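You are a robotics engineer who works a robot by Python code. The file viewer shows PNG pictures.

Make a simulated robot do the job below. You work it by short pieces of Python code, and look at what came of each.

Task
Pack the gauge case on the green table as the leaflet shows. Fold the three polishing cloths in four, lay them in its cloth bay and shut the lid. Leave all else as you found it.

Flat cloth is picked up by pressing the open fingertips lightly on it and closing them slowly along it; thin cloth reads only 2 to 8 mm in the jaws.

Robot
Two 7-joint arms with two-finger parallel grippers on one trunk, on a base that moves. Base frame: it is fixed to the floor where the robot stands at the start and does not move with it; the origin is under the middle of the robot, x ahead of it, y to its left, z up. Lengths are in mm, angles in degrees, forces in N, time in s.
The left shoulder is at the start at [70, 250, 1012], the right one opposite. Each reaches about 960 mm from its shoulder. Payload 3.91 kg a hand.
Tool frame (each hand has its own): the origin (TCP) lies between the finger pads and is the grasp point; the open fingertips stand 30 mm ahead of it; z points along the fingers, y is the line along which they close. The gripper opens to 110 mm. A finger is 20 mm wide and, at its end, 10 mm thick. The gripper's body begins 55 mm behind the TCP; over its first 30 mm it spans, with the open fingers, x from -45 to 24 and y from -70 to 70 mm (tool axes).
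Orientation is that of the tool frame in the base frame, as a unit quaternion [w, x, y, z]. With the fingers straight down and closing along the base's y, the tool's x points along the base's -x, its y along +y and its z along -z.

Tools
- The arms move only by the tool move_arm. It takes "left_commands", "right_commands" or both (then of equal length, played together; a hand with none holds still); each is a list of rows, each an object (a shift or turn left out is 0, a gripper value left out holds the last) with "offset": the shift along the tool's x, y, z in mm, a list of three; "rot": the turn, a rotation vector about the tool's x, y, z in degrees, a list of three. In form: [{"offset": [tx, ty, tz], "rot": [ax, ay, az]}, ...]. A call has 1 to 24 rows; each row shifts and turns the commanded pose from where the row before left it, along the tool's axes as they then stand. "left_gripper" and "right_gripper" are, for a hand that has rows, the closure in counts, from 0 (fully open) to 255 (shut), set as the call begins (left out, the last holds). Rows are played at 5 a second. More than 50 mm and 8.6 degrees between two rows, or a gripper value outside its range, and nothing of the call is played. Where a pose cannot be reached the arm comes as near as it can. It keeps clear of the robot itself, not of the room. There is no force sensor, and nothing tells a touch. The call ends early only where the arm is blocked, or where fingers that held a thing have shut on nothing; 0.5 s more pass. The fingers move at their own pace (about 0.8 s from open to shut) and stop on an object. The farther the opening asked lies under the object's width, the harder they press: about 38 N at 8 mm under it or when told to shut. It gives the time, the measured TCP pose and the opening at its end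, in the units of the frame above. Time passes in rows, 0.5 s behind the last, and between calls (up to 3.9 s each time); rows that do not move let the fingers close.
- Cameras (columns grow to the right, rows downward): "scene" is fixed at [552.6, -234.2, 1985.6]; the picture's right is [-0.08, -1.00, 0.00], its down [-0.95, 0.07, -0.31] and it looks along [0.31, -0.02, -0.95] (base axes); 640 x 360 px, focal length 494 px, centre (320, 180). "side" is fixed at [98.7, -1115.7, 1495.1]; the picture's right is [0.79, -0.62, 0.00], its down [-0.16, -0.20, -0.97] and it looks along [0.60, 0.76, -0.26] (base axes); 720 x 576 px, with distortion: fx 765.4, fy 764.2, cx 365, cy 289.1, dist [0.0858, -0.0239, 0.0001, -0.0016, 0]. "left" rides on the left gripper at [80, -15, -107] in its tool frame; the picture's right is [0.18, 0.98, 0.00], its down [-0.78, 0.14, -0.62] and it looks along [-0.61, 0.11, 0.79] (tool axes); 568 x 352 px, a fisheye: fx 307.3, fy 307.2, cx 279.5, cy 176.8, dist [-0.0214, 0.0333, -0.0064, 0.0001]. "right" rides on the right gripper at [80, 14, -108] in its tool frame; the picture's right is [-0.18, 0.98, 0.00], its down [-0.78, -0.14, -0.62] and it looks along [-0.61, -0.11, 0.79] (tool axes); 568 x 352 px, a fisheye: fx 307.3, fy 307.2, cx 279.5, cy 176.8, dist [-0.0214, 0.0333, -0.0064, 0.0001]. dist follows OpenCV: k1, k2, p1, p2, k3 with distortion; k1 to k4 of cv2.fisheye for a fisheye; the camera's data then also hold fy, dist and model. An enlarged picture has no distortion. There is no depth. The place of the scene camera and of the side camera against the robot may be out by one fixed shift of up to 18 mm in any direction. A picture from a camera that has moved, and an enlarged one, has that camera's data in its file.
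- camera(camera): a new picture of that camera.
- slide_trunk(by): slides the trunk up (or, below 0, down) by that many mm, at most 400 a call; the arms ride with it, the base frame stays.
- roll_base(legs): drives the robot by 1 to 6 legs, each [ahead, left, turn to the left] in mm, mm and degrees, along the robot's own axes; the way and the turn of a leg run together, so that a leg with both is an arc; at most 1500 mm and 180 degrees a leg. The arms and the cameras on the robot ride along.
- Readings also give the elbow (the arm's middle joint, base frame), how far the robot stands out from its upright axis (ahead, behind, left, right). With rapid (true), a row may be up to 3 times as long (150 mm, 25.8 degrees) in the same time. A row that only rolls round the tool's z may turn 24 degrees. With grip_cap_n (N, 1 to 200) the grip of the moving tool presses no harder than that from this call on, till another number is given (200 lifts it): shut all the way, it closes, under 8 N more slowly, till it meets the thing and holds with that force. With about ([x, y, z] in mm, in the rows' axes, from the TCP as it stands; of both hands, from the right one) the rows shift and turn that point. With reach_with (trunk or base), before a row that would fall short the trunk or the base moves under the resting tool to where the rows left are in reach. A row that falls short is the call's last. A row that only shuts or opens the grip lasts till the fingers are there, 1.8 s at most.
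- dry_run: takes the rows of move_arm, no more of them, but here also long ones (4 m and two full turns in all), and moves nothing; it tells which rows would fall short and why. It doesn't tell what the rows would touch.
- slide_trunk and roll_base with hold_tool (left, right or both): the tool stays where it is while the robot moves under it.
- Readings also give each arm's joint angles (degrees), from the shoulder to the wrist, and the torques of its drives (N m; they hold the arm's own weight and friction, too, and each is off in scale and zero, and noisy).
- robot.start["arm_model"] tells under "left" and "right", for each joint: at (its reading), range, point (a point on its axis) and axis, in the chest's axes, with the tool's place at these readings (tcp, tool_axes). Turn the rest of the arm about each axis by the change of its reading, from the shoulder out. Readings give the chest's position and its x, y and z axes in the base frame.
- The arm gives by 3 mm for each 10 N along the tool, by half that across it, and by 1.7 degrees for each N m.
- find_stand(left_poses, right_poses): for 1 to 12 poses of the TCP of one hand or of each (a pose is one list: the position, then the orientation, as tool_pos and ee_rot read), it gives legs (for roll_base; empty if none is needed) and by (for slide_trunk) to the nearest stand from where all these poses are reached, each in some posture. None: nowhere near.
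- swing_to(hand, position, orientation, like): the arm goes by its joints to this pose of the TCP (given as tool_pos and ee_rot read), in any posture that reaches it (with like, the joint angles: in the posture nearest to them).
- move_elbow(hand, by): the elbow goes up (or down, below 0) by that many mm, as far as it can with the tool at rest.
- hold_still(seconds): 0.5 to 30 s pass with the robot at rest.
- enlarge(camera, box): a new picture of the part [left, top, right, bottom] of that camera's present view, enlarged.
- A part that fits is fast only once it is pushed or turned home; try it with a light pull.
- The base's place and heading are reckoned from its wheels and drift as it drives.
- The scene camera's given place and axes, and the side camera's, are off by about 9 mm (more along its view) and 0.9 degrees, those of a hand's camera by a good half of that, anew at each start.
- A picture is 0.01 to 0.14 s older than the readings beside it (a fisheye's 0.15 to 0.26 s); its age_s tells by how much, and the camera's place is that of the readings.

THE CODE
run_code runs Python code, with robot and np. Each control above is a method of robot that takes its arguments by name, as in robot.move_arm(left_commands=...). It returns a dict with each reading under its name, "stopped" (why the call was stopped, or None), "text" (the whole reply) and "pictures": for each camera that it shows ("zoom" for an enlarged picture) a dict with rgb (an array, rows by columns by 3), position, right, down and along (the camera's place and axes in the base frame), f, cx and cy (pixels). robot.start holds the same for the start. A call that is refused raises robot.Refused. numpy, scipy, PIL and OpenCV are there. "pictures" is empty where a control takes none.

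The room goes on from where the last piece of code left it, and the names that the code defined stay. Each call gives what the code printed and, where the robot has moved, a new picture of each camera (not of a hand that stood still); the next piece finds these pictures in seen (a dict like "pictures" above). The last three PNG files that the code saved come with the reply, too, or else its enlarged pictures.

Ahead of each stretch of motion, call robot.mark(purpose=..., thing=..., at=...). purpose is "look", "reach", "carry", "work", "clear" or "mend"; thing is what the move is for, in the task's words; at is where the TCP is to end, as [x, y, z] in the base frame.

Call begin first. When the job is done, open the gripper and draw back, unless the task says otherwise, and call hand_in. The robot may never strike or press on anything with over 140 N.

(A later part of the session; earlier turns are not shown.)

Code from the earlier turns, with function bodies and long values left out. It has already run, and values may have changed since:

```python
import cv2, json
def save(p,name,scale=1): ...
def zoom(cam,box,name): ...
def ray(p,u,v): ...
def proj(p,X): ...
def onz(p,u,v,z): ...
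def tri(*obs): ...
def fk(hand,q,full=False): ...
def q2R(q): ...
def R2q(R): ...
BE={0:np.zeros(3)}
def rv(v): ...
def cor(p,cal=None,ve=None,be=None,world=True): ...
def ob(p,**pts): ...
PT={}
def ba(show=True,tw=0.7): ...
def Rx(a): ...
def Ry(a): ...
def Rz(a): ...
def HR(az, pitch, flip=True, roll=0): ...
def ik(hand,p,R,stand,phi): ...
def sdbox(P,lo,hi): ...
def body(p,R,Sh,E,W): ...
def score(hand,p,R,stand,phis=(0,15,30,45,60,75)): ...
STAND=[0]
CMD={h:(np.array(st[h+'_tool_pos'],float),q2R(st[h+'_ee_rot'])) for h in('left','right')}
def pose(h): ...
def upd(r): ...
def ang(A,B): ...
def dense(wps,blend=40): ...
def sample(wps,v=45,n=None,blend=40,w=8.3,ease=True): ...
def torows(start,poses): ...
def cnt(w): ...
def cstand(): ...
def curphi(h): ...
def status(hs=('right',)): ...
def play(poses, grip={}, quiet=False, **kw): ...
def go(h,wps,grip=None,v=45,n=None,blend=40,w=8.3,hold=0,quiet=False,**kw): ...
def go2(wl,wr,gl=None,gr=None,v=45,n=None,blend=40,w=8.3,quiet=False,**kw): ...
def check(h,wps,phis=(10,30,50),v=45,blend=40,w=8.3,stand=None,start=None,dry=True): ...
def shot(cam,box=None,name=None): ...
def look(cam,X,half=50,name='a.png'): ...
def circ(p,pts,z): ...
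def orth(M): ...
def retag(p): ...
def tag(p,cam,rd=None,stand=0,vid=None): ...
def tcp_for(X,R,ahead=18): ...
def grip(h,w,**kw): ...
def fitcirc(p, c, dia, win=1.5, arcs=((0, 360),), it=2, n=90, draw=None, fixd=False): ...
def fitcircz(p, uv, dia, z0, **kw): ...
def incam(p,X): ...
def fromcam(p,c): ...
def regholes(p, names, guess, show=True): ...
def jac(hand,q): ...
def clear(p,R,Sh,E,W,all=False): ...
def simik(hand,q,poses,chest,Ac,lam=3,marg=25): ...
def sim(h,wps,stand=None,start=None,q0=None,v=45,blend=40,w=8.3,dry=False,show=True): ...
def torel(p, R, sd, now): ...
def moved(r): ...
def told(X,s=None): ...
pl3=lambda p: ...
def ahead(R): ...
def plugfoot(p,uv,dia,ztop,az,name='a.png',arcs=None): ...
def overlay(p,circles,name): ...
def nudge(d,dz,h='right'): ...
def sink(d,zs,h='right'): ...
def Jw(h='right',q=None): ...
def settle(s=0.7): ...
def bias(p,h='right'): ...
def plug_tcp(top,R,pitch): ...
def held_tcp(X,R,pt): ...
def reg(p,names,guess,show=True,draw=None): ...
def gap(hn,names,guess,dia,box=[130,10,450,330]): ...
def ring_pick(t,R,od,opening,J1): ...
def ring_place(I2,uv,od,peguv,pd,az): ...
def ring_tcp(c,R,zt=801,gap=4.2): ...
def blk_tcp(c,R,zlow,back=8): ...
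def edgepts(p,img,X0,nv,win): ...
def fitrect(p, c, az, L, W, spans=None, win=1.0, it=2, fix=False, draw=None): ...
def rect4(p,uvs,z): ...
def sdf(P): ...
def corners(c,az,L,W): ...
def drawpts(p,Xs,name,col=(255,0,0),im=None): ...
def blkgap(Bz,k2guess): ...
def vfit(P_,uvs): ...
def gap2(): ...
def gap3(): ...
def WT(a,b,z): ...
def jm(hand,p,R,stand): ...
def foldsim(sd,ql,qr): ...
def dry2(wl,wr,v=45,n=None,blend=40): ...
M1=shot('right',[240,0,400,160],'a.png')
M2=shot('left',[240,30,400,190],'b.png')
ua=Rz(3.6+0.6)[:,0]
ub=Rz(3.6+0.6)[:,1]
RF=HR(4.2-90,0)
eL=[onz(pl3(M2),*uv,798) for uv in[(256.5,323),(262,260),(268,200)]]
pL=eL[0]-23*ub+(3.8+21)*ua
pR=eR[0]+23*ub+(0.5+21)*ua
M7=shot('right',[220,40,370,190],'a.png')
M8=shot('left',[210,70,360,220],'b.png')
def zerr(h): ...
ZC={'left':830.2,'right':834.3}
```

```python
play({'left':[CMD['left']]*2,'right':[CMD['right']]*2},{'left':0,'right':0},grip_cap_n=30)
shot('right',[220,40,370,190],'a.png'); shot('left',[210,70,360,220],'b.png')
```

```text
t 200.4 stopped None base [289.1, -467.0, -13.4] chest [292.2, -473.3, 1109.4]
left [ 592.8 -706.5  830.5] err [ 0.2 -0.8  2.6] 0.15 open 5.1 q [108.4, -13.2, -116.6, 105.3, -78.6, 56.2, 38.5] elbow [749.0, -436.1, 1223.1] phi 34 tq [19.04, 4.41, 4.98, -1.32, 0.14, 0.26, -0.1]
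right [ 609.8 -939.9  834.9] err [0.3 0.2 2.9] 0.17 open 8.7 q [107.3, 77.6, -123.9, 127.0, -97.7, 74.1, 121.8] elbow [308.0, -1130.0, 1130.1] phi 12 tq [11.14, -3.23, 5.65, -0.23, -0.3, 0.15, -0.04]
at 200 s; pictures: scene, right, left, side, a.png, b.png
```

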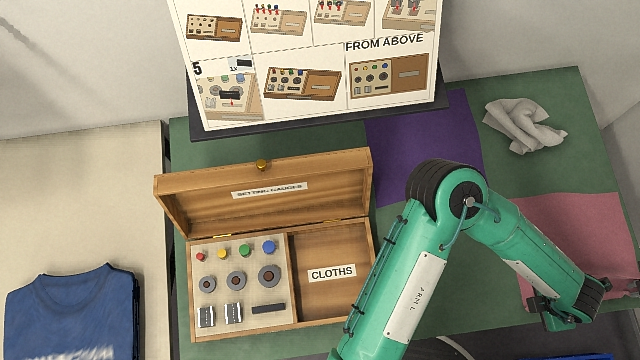

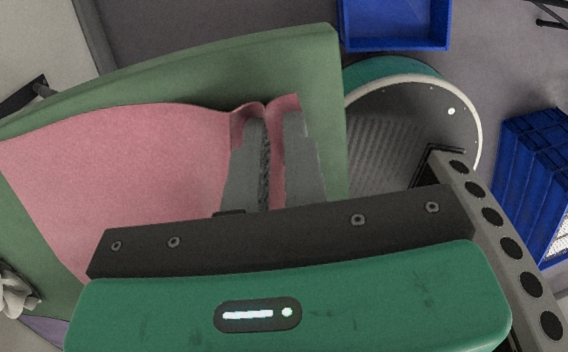

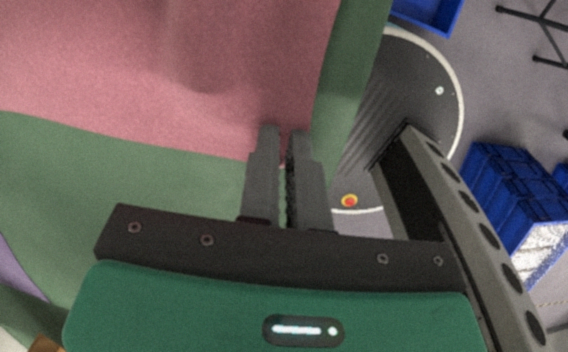

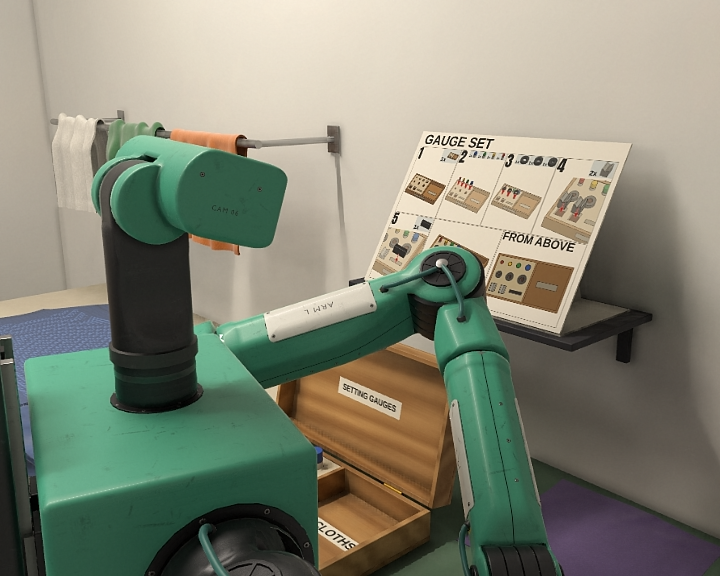

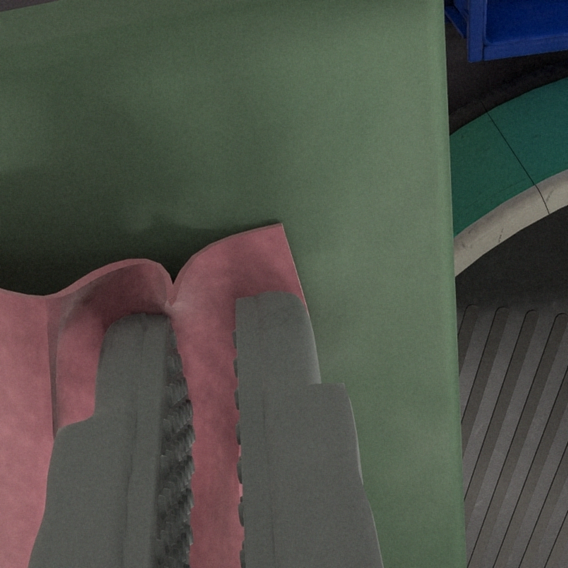

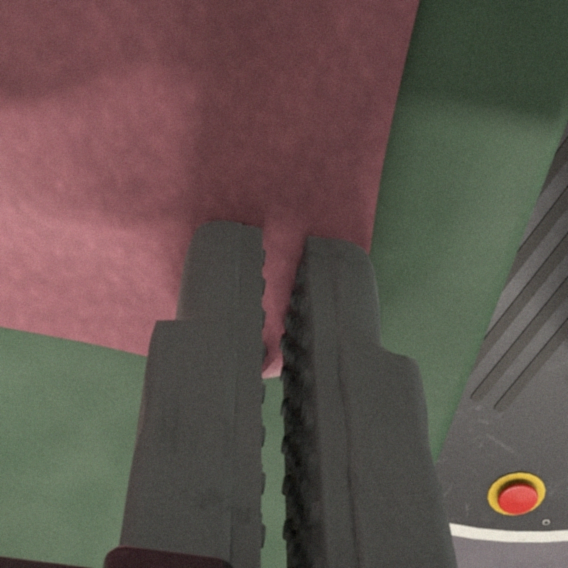

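```python
zL,zR=ZC['left'],ZC['right']
def both(da,dz,dbL=0,dbR=0): return (np.r_[(pL+da*ua+dbL*ub)[:2],zL+dz],RF),(np.r_[(pR+da*ua+dbR*ub)[:2],zR+dz],RF)
def path2(L,**kw):
    ps=[both(*x) for x in L]; return play({'left':[p[0] for p in ps],'right':[p[1] for p in ps]},**kw)
robot.mark(purpose='work',thing='pink polishing cloth',at=both(200,10)[1][0].tolist())
path2([(0,2),(2,10),(6,22),(11,35)]); settle(0.5)
shot('right',[170,20,400,250],'a.png'); shot('left',[160,20,390,250],'b.png')
```

```text
t 201.7 stopped None base [289.1, -467.0, -13.4] chest [292.7, -474.0, 1109.9]
left [ 603.6 -706.2  865.8] err [ 0.  -1.3  0.6] 0.44 open 1.1 q [111.4, -10.8, -113.8, 105.8, -75.0, 58.3, 35.8] elbow [750.0, -419.1, 1245.0] phi 34 tq [20.73, 5.51, 6.69, -2.59, 0.29, 0.49, -0.16]
right [ 620.2 -938.8  869.1] err [-0.3  0.5 -0.2] 0.13 open 7.0 q [109.9, 77.1, -120.6, 126.7, -93.3, 78.4, 121.1] elbow [310.0, -1130.0, 1137.0] phi 10 tq [14.14, -4.41, 8.51, -1.05, -0.72, 0.3, -0.07]
at 202 s; pictures: scene, right, left, side, a.png, b.png
```

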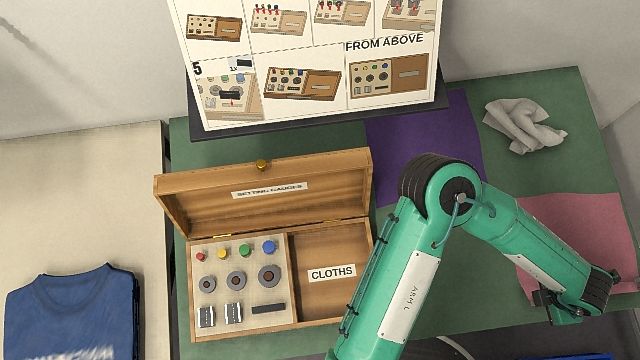

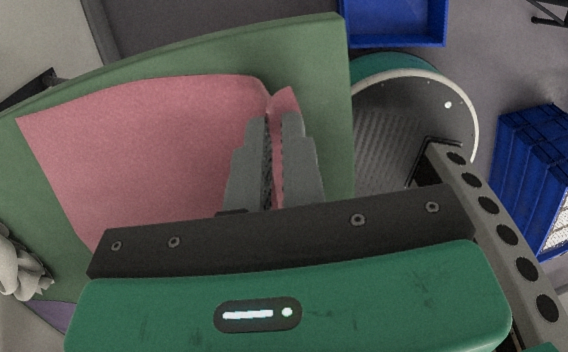

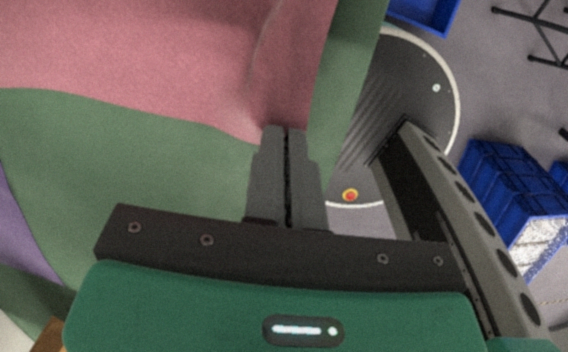

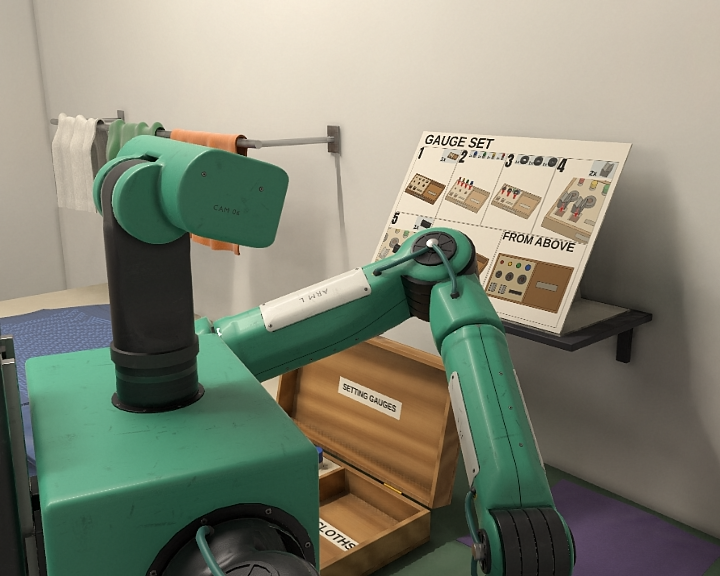

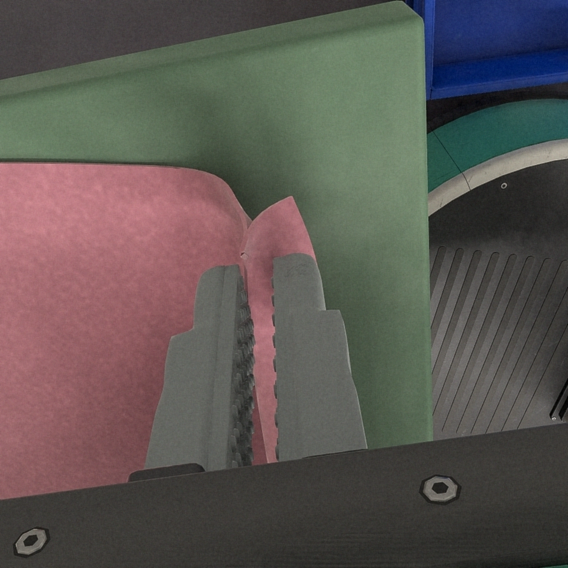

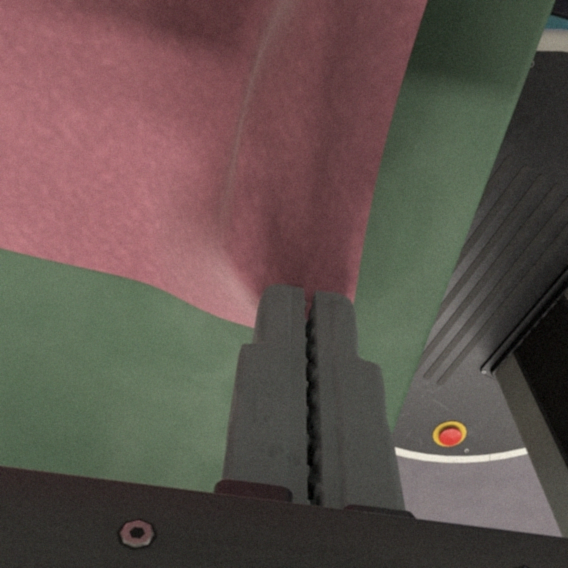

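```python
A=shot('left',[210,70,360,220],'a.png'); p=pl3(A); im=p['rgb'].copy()
X=[eL[0]+k*ua for k in range(0,120,10)]+[eL[0]-k*ub+5*ua for k in range(0,80,10)]
drawpts(p,X,'a.png',(255,255,0))
B=shot('scene',[470,150,640,340],'b.png')
pr_=shot('right'); save(pr_,'c.png',2)
print('far R',onz(pl3(pr_),15,118,802.4),'was',told(PT['pinkBR']))
```

```text
far R [ 840.6 -967.4  802.4] was [ 874.5 -946.2  803.1]
at 202 s; pictures: a.png, b.png, c.png
```

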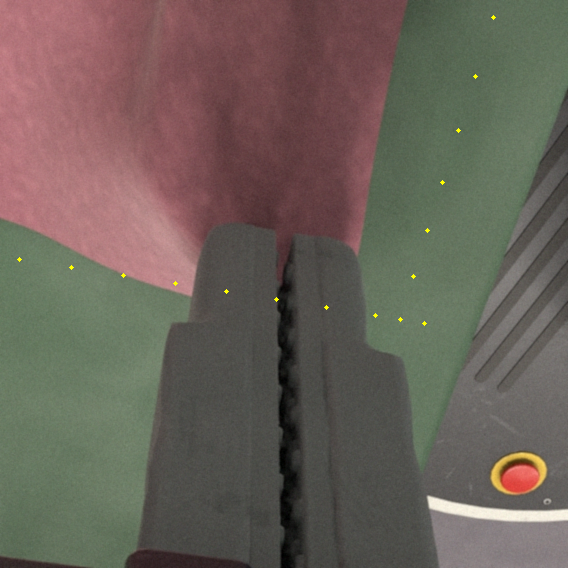

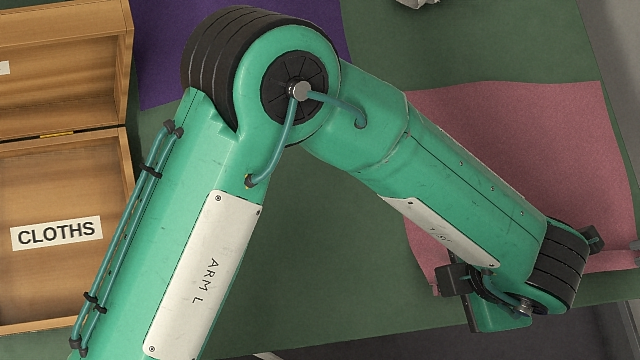

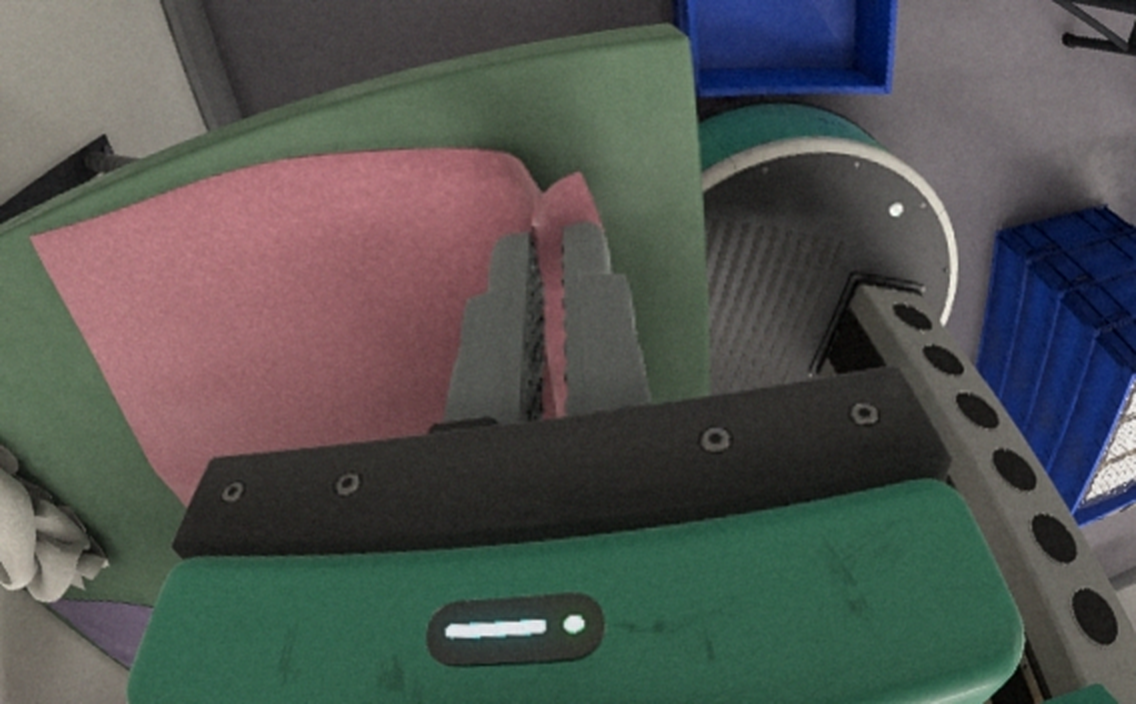

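```python
B=shot('scene',[500,275,590,335]); p=cor(B)
def world(X,s=None):
    b=BE.get(STAND[0] if s is None else s,np.zeros(3)); c0=np.array([700,-400,0.]); return c0+Rz(b[2])@(np.array(X,float)-c0)+[b[0],b[1],0]
pl0,Rl0=pose('left')
im=drawpts(p,[world(pl0+Rl0@np.array([x,y,30]))+[0,0,3] for x in(-10,10) for y in(-10,10)],None,(0,255,255)); drawpts(p,[PT['pinkFL']],'a.png',(255,255,0),im)
A=shot('left',[255,105,315,165],'b.png'); A2=shot('left',[100,0,400,160],'c.png')
```

```text
at 202 s; pictures: a.png, b.png, c.png
```

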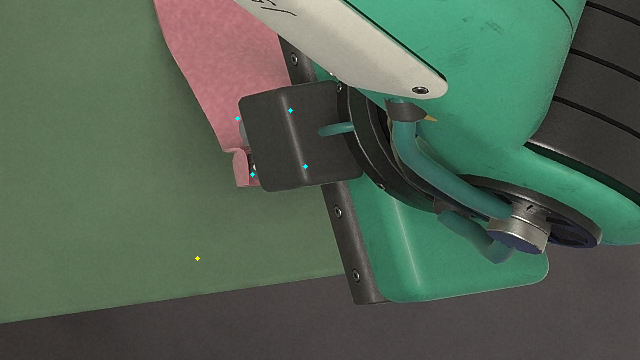

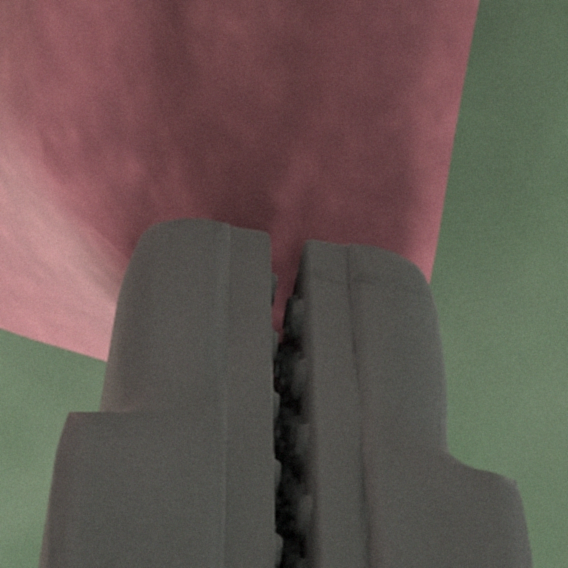

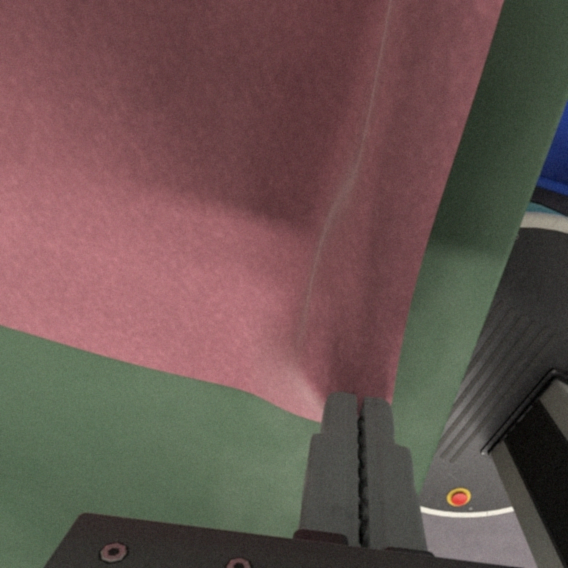

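```python
B=shot('scene',[500,165,640,245],'c.png'); p=cor(B)
def mask(p,name):
    hsv=cv2.cvtColor(p['rgb'],cv2.COLOR_RGB2HSV).astype(int); H,S_,V=hsv[...,0],hsv[...,1],hsv[...,2]
    if name=='pink': return ((H>165)|(H<6))&(S_>60)&(V>50)
    if name=='purple': return (H>120)&(H<150)&(S_>60)&(V>30)
m=mask(p,'pink'); E=[]
for u in range(110,530,60):
    v=np.argmax(m[:,u]); X=told(onz(p,u,v,802)); E.append(X); print(u,v,X,'R',((X-pR)@ua).round(1),((X-pR)@ub).round(1),'L',((X-pL)@ua).round(1),((X-pL)@ub).round(1))
```

```text
110 148 [ 843.2 -733.2  802. ] R 248.2 189.2 L 247.9 -45.8
170 140 [ 845.6 -766.1  802. ] R 248.2 156.2 L 247.9 -78.8
230 130 [ 849.2 -799.4  802. ] R 249.3 122.8 L 249.0 -112.2
290 125 [ 849.9 -832.1  802. ] R 247.7 90.1 L 247.4 -144.9
350 128 [ 846.3 -863.9  802. ] R 241.7 58.7 L 241.4 -176.4
410 132 [ 842.1 -895.5  802. ] R 235.2 27.4 L 234.9 -207.6
470 130 [ 841.2 -927.8  802. ] R 231.9 -4.8 L 231.6 -239.8
at 202 s; pictures: c.png
```

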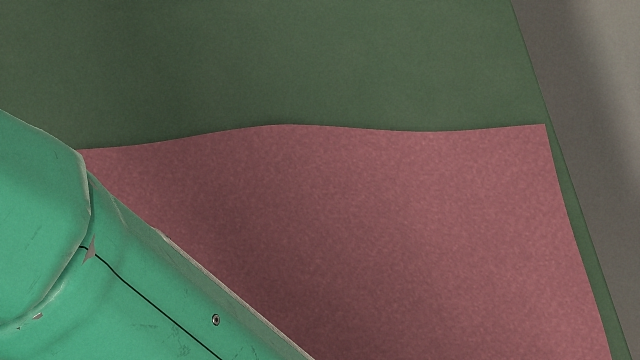

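```python
def both(t):
    (aL,bL,hL),(aR,bR,hR)=t
    return (np.r_[(pL+aL*ua+bL*ub)[:2],zL+hL],RF),(np.r_[(pR+aR*ua+bR*ub)[:2],zR+hR],RF)
def flow(L,v=16,blend=18,**kw):
    w=[both(t) for t in L]; return go2([x[0] for x in w],[x[1] for x in w],v=v,blend=blend,**kw)
flow([((55,-5,78),(48,-5,78)),((120,-12,80),(106,-12,80)),((185,-19,45),(165,-19,45))]); settle(0.6)
save(shot('right'),'a.png',2); save(shot('left'),'b.png',2)
```

```text
t 205.4 stopped None base [289.1, -467.0, -13.4] chest [294.0, -473.6, 1110.2]
left [ 778.9 -712.6  875.1] err [ 0.4 -1.5 -0.1] 0.35 open 1.1 q [105.8, -2.4, -115.3, 86.3, -71.0, 65.9, 9.0] elbow [784.0, -367.1, 1210.9] phi 30 tq [24.54, 4.62, 6.47, -4.58, -0.08, 0.56, -0.11]
right [ 775.6 -946.6  879.5] err [0.1 0.3 0.2] 0.34 open 7.0 q [105.0, 56.7, -115.8, 101.3, -84.2, 75.3, 114.2] elbow [447.0, -1099.1, 1162.8] phi 15 tq [23.34, -1.6, 9.23, -2.15, -0.7, 0.28, 0.0]
at 206 s; pictures: scene, right, left, side, a.png, b.png
```

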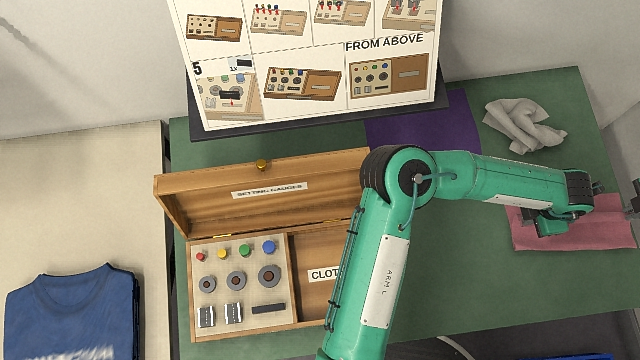

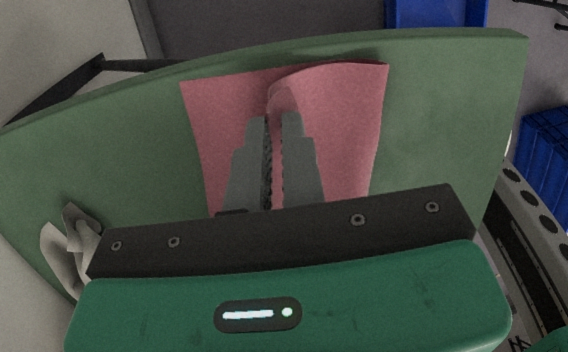

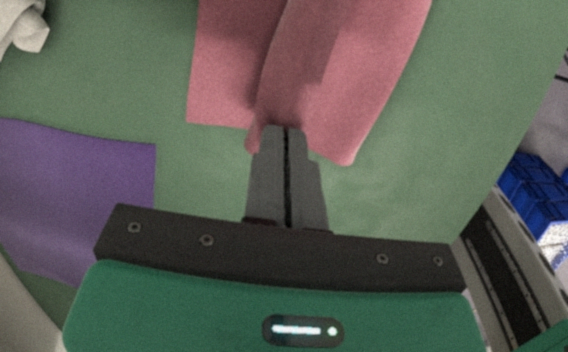

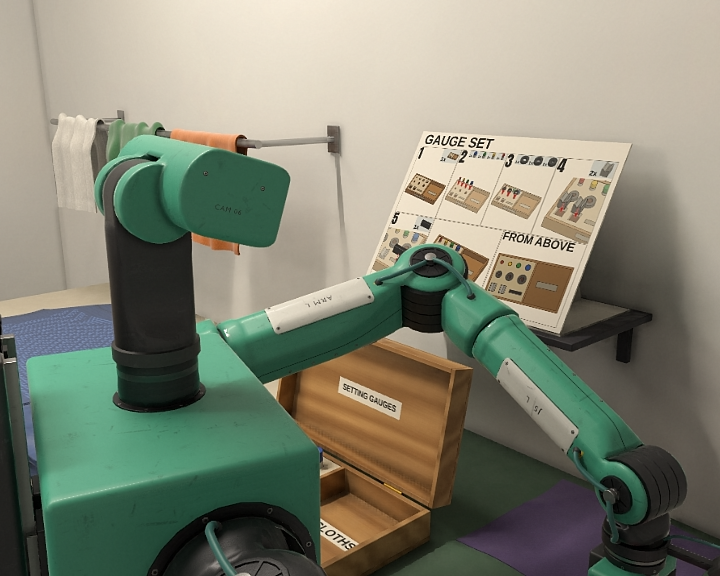

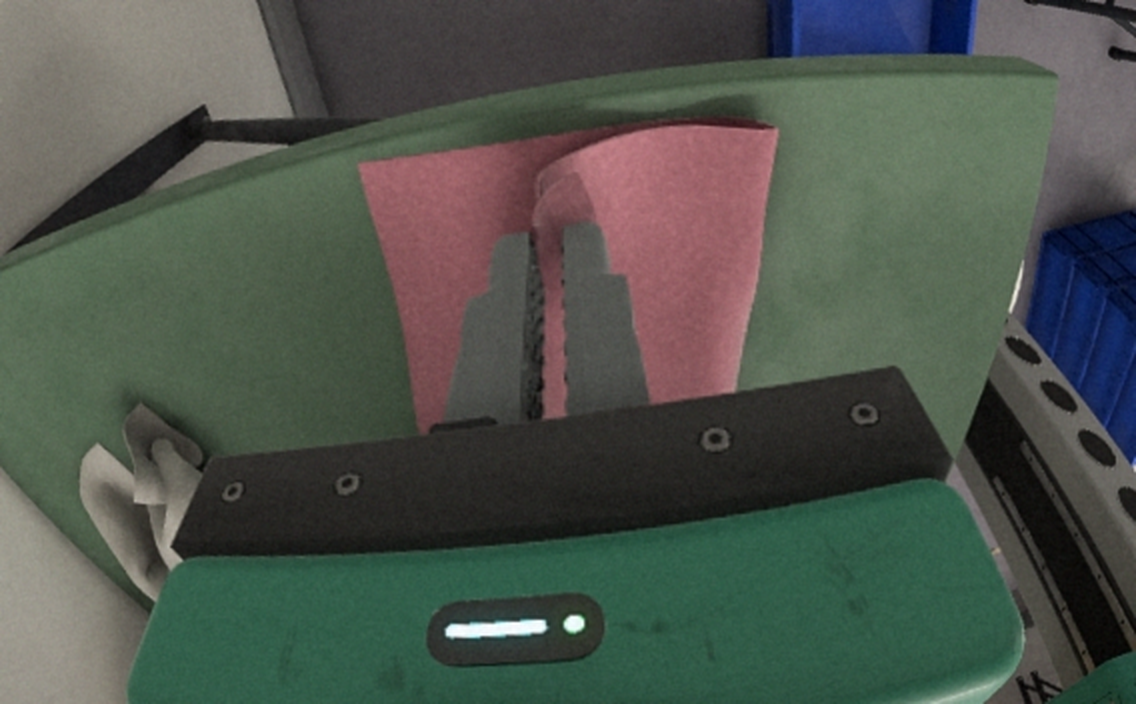

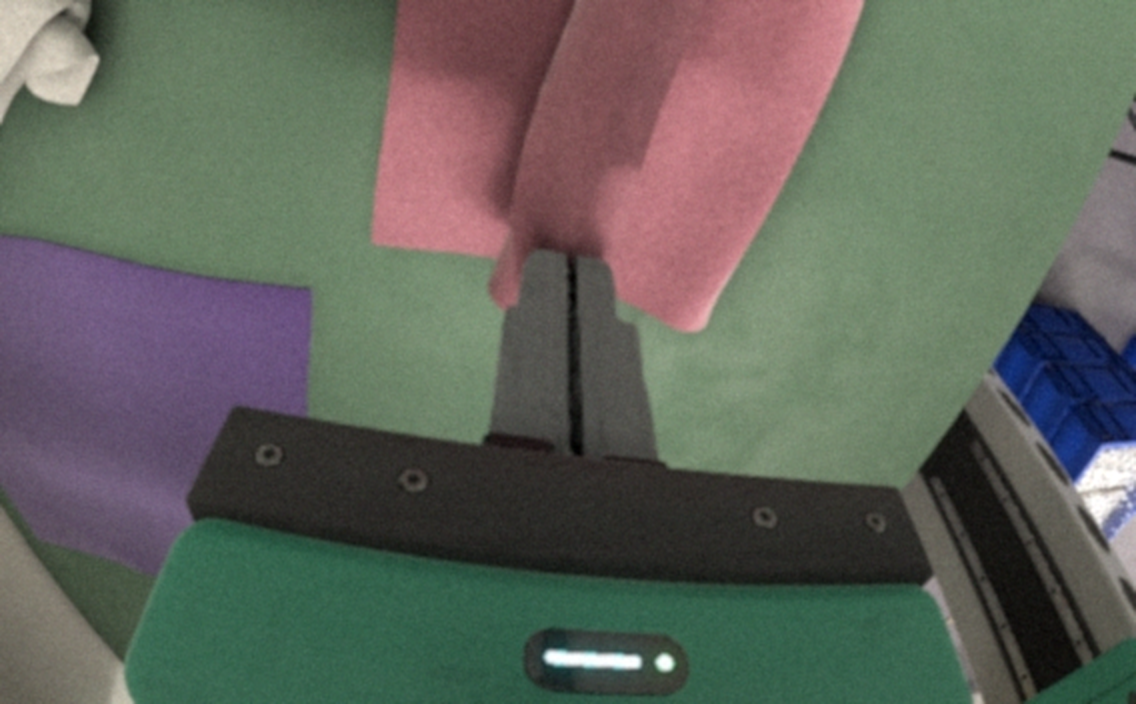

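```python
import inspect
status()
```

```text
t 206.1 stopped None base [289.1, -467.0, -13.4] chest [294.0, -473.6, 1110.2]
right [ 775.8 -946.6  879. ] err [ 0.3  0.3 -0.3] 0.27 open 7.0 q [105.0, 56.7, -115.8, 101.2, -84.3, 75.3, 114.3] elbow [447.0, -1099.1, 1162.8] phi 15 tq [23.84, -1.15, 9.23, -2.41, -0.72, 0.33, -0.03]
at 206 s; pictures: none, as the robot has not moved
```

```python
pl_=shot('left'); pr_=shot('right'); ps_=shot('scene',[380,20,640,300]); 
save(pl_,'a.png',2); save(pr_,'b.png',2); save(ps_,'c.png')
print(pL,pR,ua,ub,zL,zR)
def ab(X,p0): return np.round([(X-p0)[:2]@ua[:2],(X-p0)[:2]@ub[:2]],1)
for (u,v) in [(180,82),(389,64)]: print('R',ab(onz(pl3(pr_),u,v,802.4),pR))
for (u,v) in [(186,122),(350,165)]: print('L',ab(onz(pl3(pl_),u,v,798.2),pL))
```

```text
[ 592.6 -705.7  798. ] [ 609.5 -940.1  801. ] [1.  0.1 0. ] [-0.1  1.   0. ] 830.2 834.3
R [227.8 -43.5]
R [ 88.  -31.7]
L [250.    0.6]
L [123.2  15.9]
at 206 s; pictures: a.png, b.png, c.png
```

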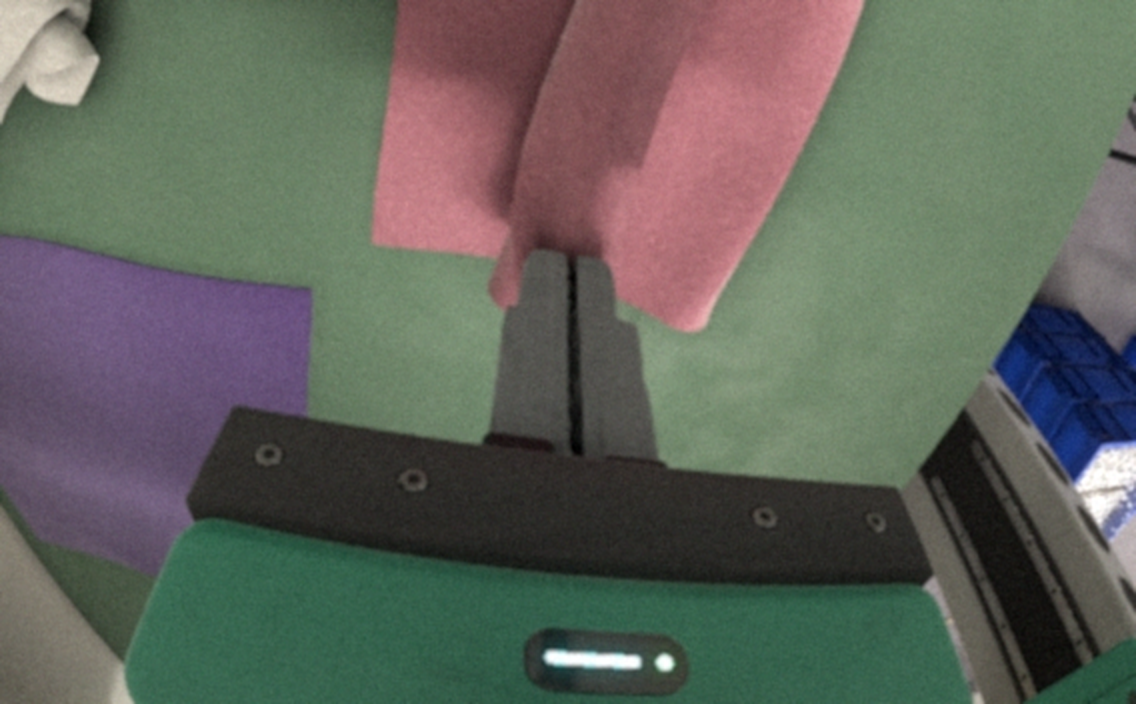

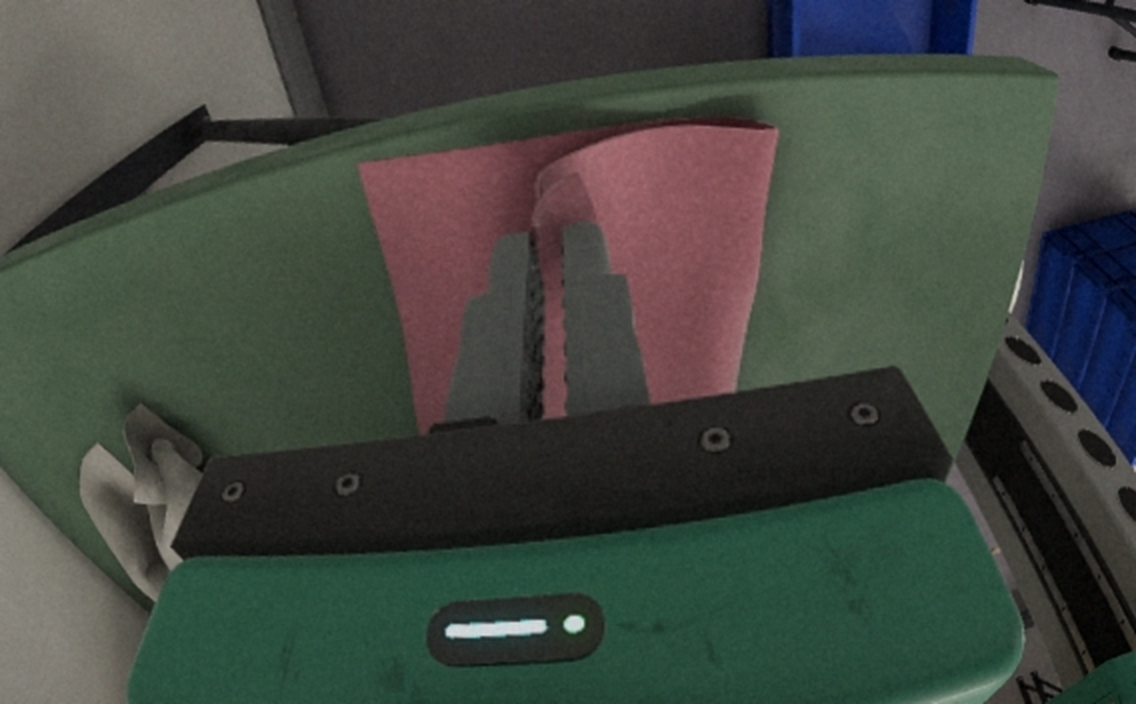

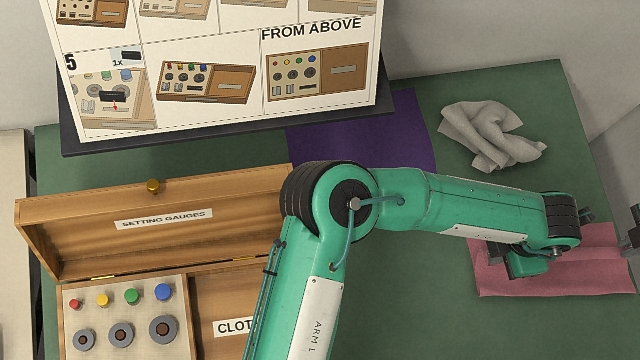

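```python
robot.mark(purpose='work',thing='pink polishing cloth',at=[float(x) for x in both(((222,-21,12),(200,-20,12)))[0][0]])
flow([((205,-20,33),(184,-20,33)),((222,-21,12),(200,-20,12))],v=14)
settle(0.5)
pl_=shot('left'); pr_=shot('right'); ps_=shot('scene',[440,180,640,320]); 
save(pl_,'a.png',2); save(pr_,'b.png',2); save(ps_,'c.png')
```

```text
t 207.5 stopped None base [289.1, -467.0, -13.4] chest [294.1, -473.6, 1110.3]
left [ 815.9 -712.   842.2] err [ 0.3 -1.7  0. ] 0.35 open 1.1 q [101.6, -2.5, -117.1, 80.1, -72.4, 65.4, 3.8] elbow [789.9, -369.0, 1182.0] phi 29 tq [26.31, 3.76, 6.97, -4.53, -0.18, 0.43, 0.01]
right [ 810.3 -945.2  846.4] err [-0.1  0.2  0.1] 0.32 open 7.0 q [100.4, 51.6, -115.4, 94.1, -84.5, 72.2, 112.4] elbow [481.8, -1085.1, 1149.1] phi 17 tq [24.78, -0.39, 8.66, -2.23, -0.56, 0.33, -0.08]
at 208 s; pictures: scene, right, left, side, a.png, b.png, c.png
```

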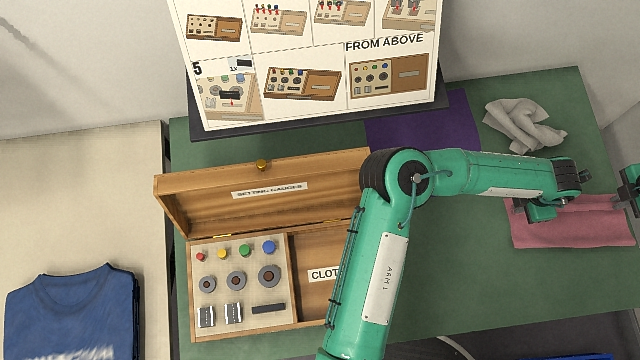

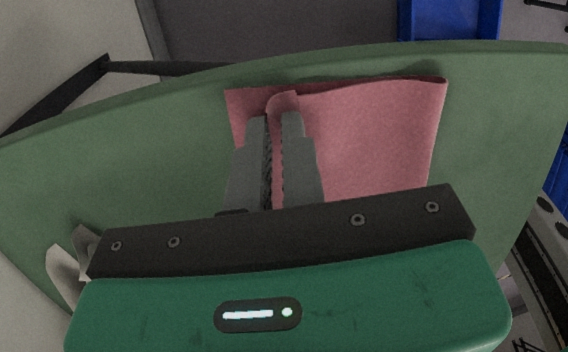

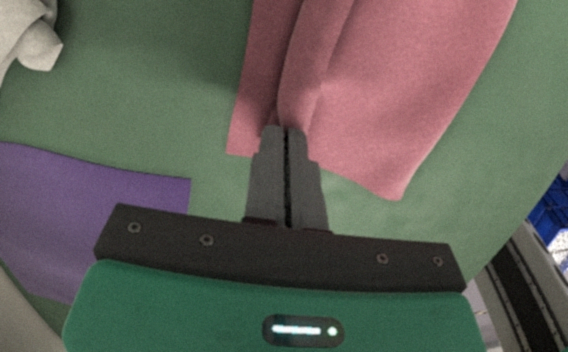

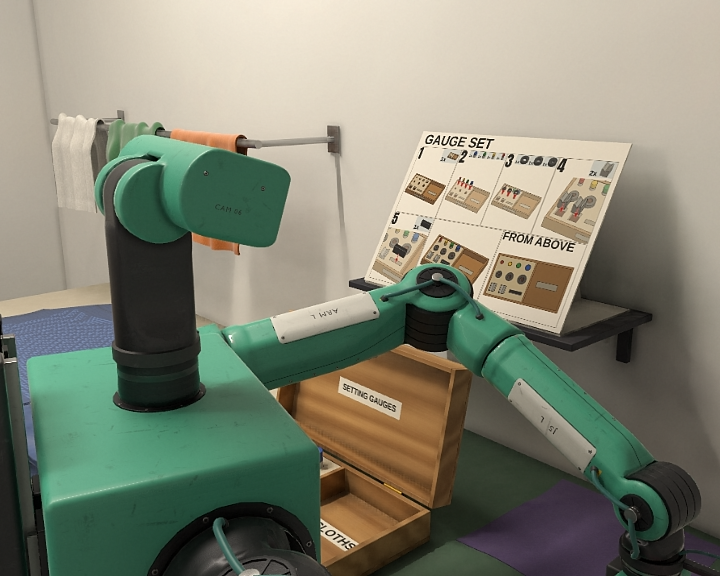

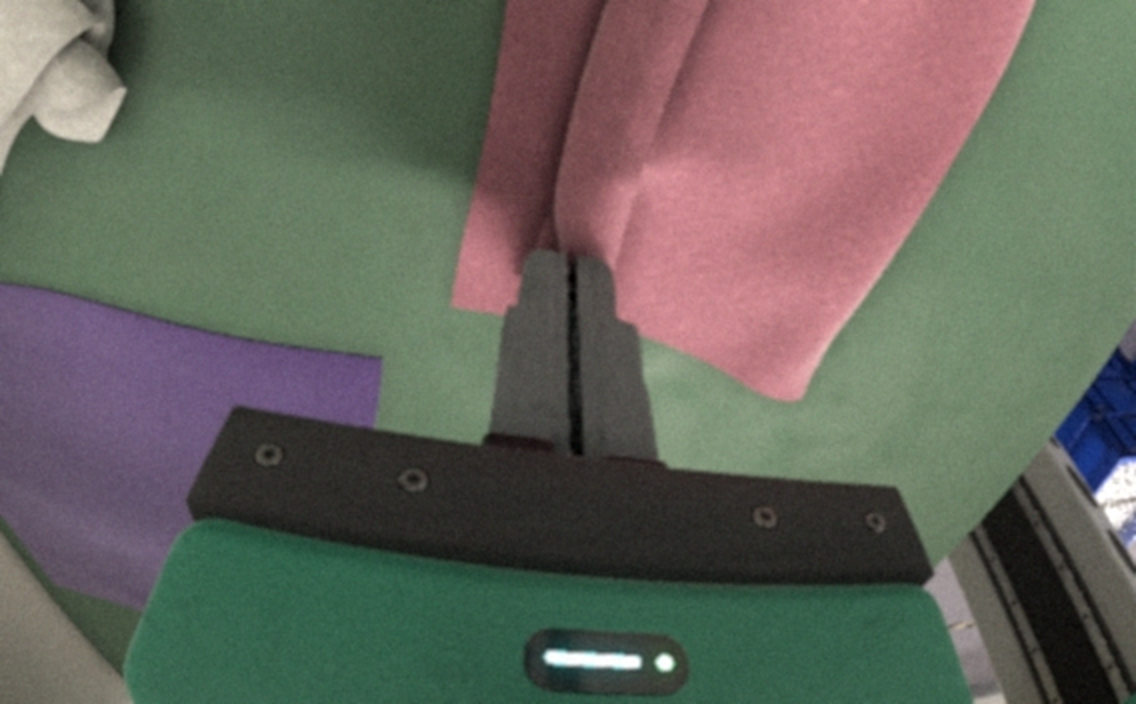

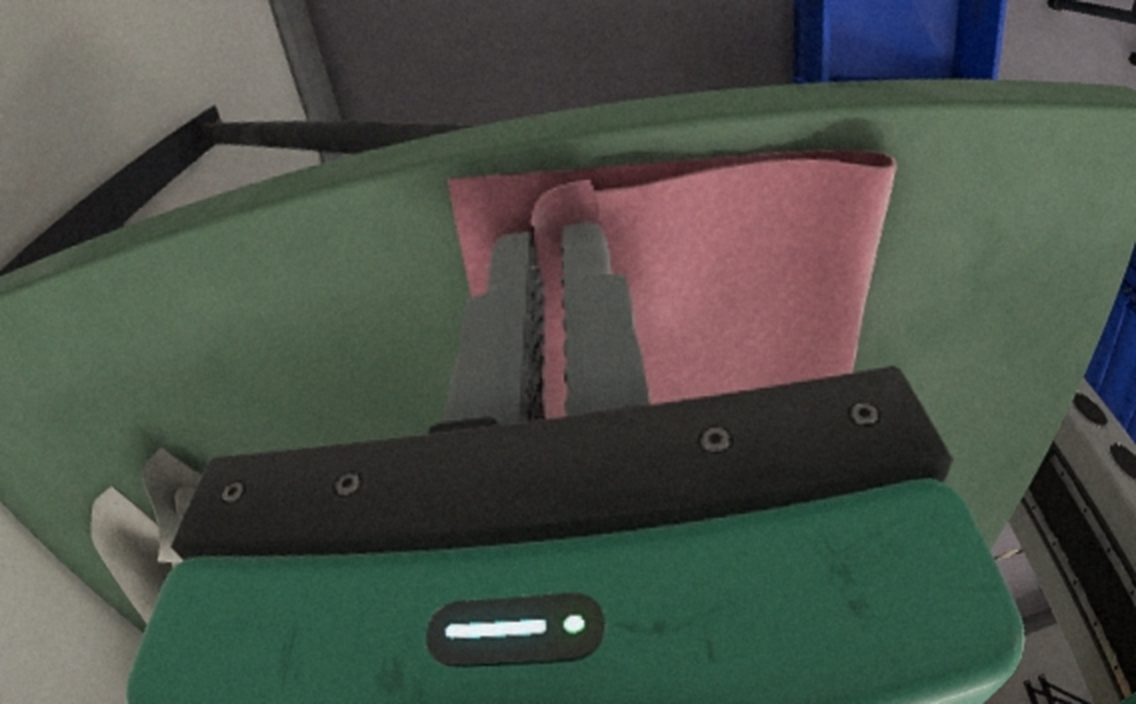

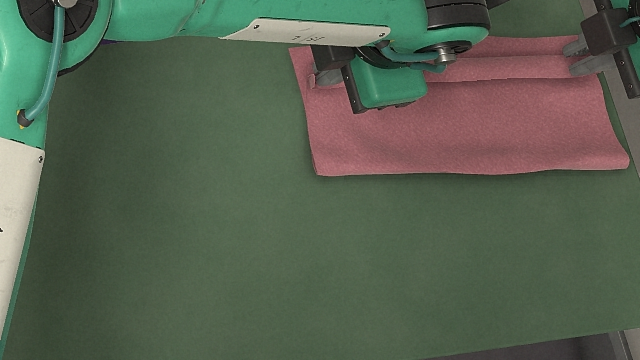

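```python
robot.mark(purpose='clear',thing='pink polishing cloth',at=[float(x) for x in both(((226,-21,45),(204,-20,45)))[0][0]])
L=[((222,-21,12),(200,-20,12))]*3+[((223,-21,16),(201,-20,16)),((225,-21,28),(203,-20,28)),((226,-21,45),(204,-20,45))]
w=[both(t) for t in L]
play({'left':[x[0] for x in w],'right':[x[1] for x in w]},{'left':60,'right':60})
settle(0.5)
pl_=shot('left'); pr_=shot('right'); ps_=shot('scene',[480,170,640,260]); 
save(pl_,'a.png',2); save(pr_,'b.png',2); save(ps_,'c.png')
```

```text
t 210.1 stopped None base [289.1, -467.0, -13.4] chest [294.0, -473.5, 1110.2]
left [ 819.8 -710.4  875.5] err [ 0.3 -0.4  0.3] 0.31 open 59.7 q [104.2, -1.4, -115.2, 80.8, -71.0, 67.8, 3.3] elbow [788.1, -362.0, 1200.1] phi 29 tq [26.15, 3.1, 8.31, -4.75, -0.13, -0.03, -0.1]
right [ 814.6 -945.7  879.4] err [ 0.2 -0.6  0.1] 0.12 open 60.0 q [102.9, 51.7, -113.9, 94.0, -83.0, 75.8, 112.1] elbow [480.0, -1084.1, 1161.0] phi 16 tq [24.9, -2.3, 10.04, -1.55, -0.01, 0.16, -0.05]
at 211 s; pictures: scene, right, left, side, a.png, b.png, c.png
```

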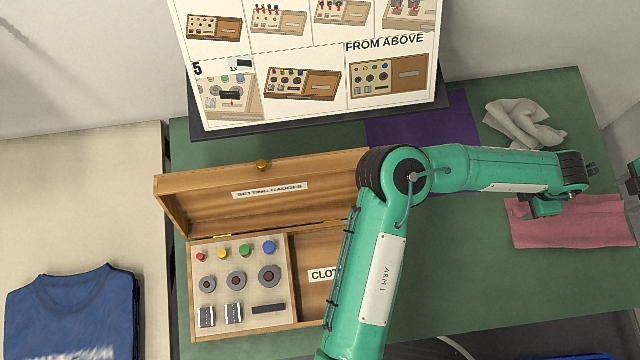

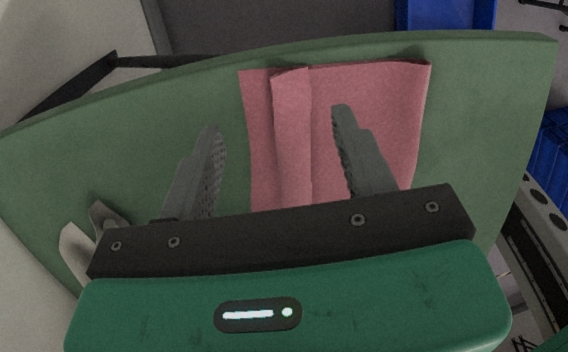

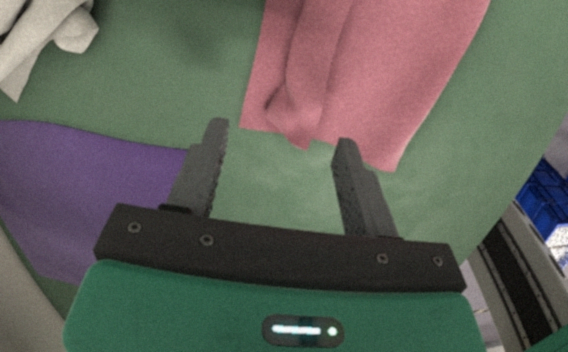

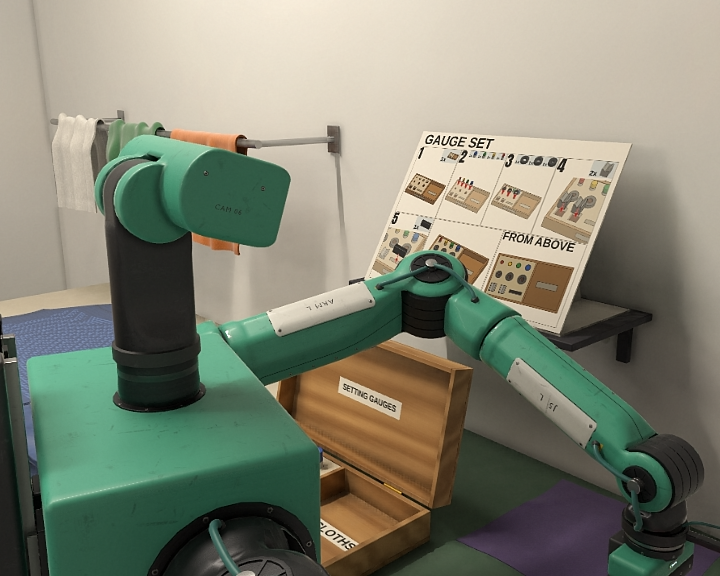

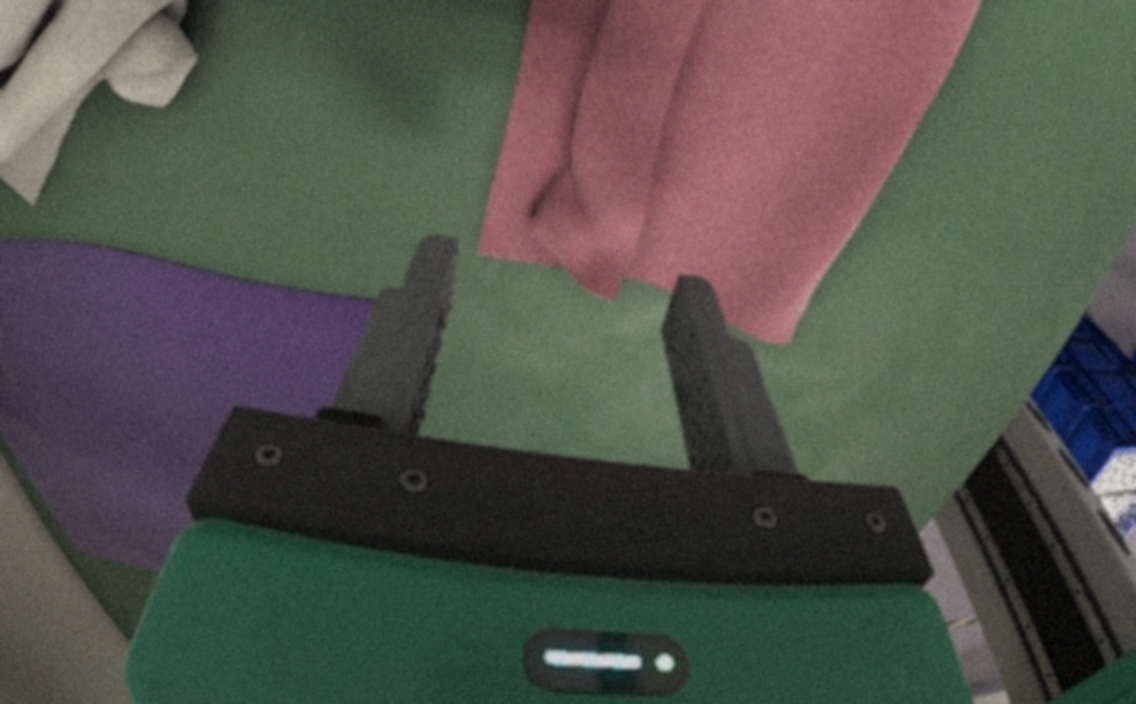

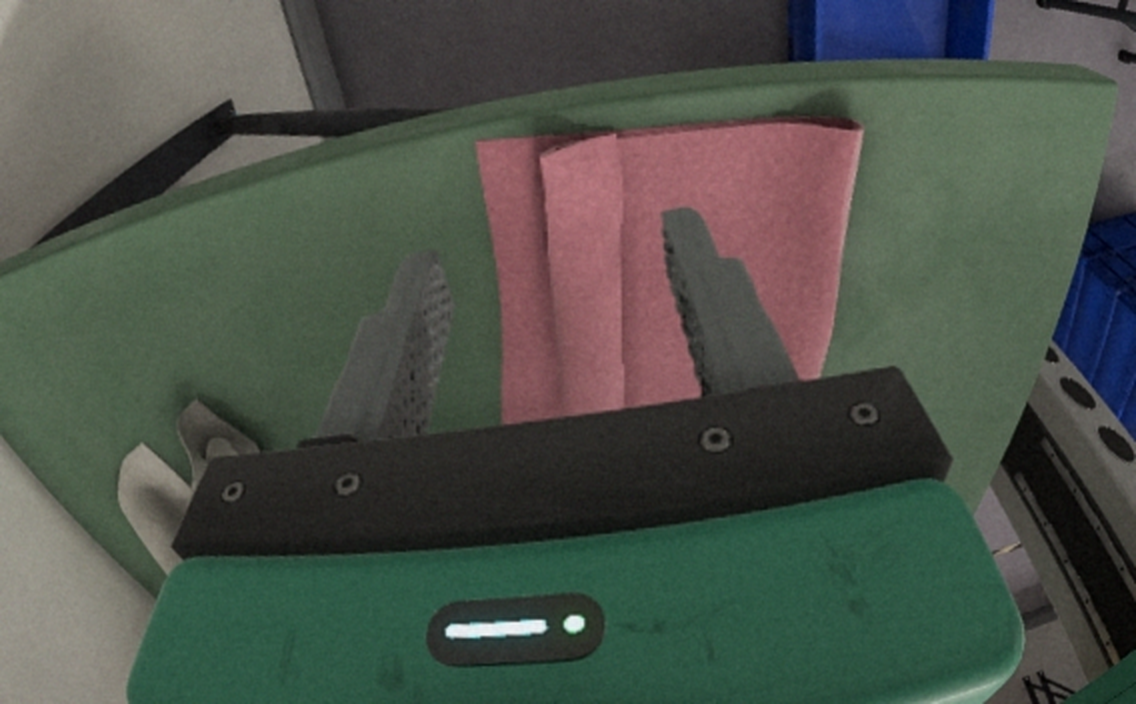

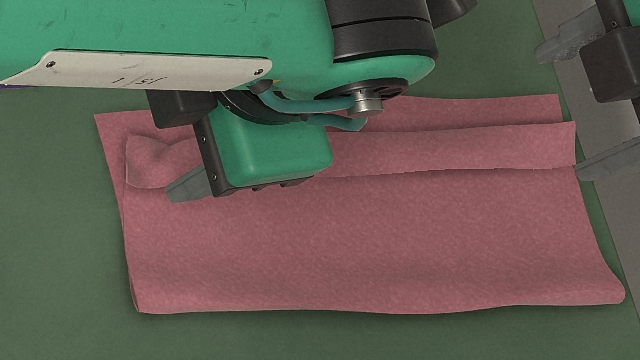

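```python
zr=shot('right',[230,40,350,120],'a.png'); zl=shot('left',[230,60,350,170],'b.png'); zs=shot('scene',[585,180,640,255],'c.png')
print(zr['rgb'].shape,zl['rgb'].shape,zs['rgb'].shape)
```

```text
(568, 568, 3) (568, 568, 3) (360, 640, 3)
at 211 s; pictures: a.png, b.png, c.png
```

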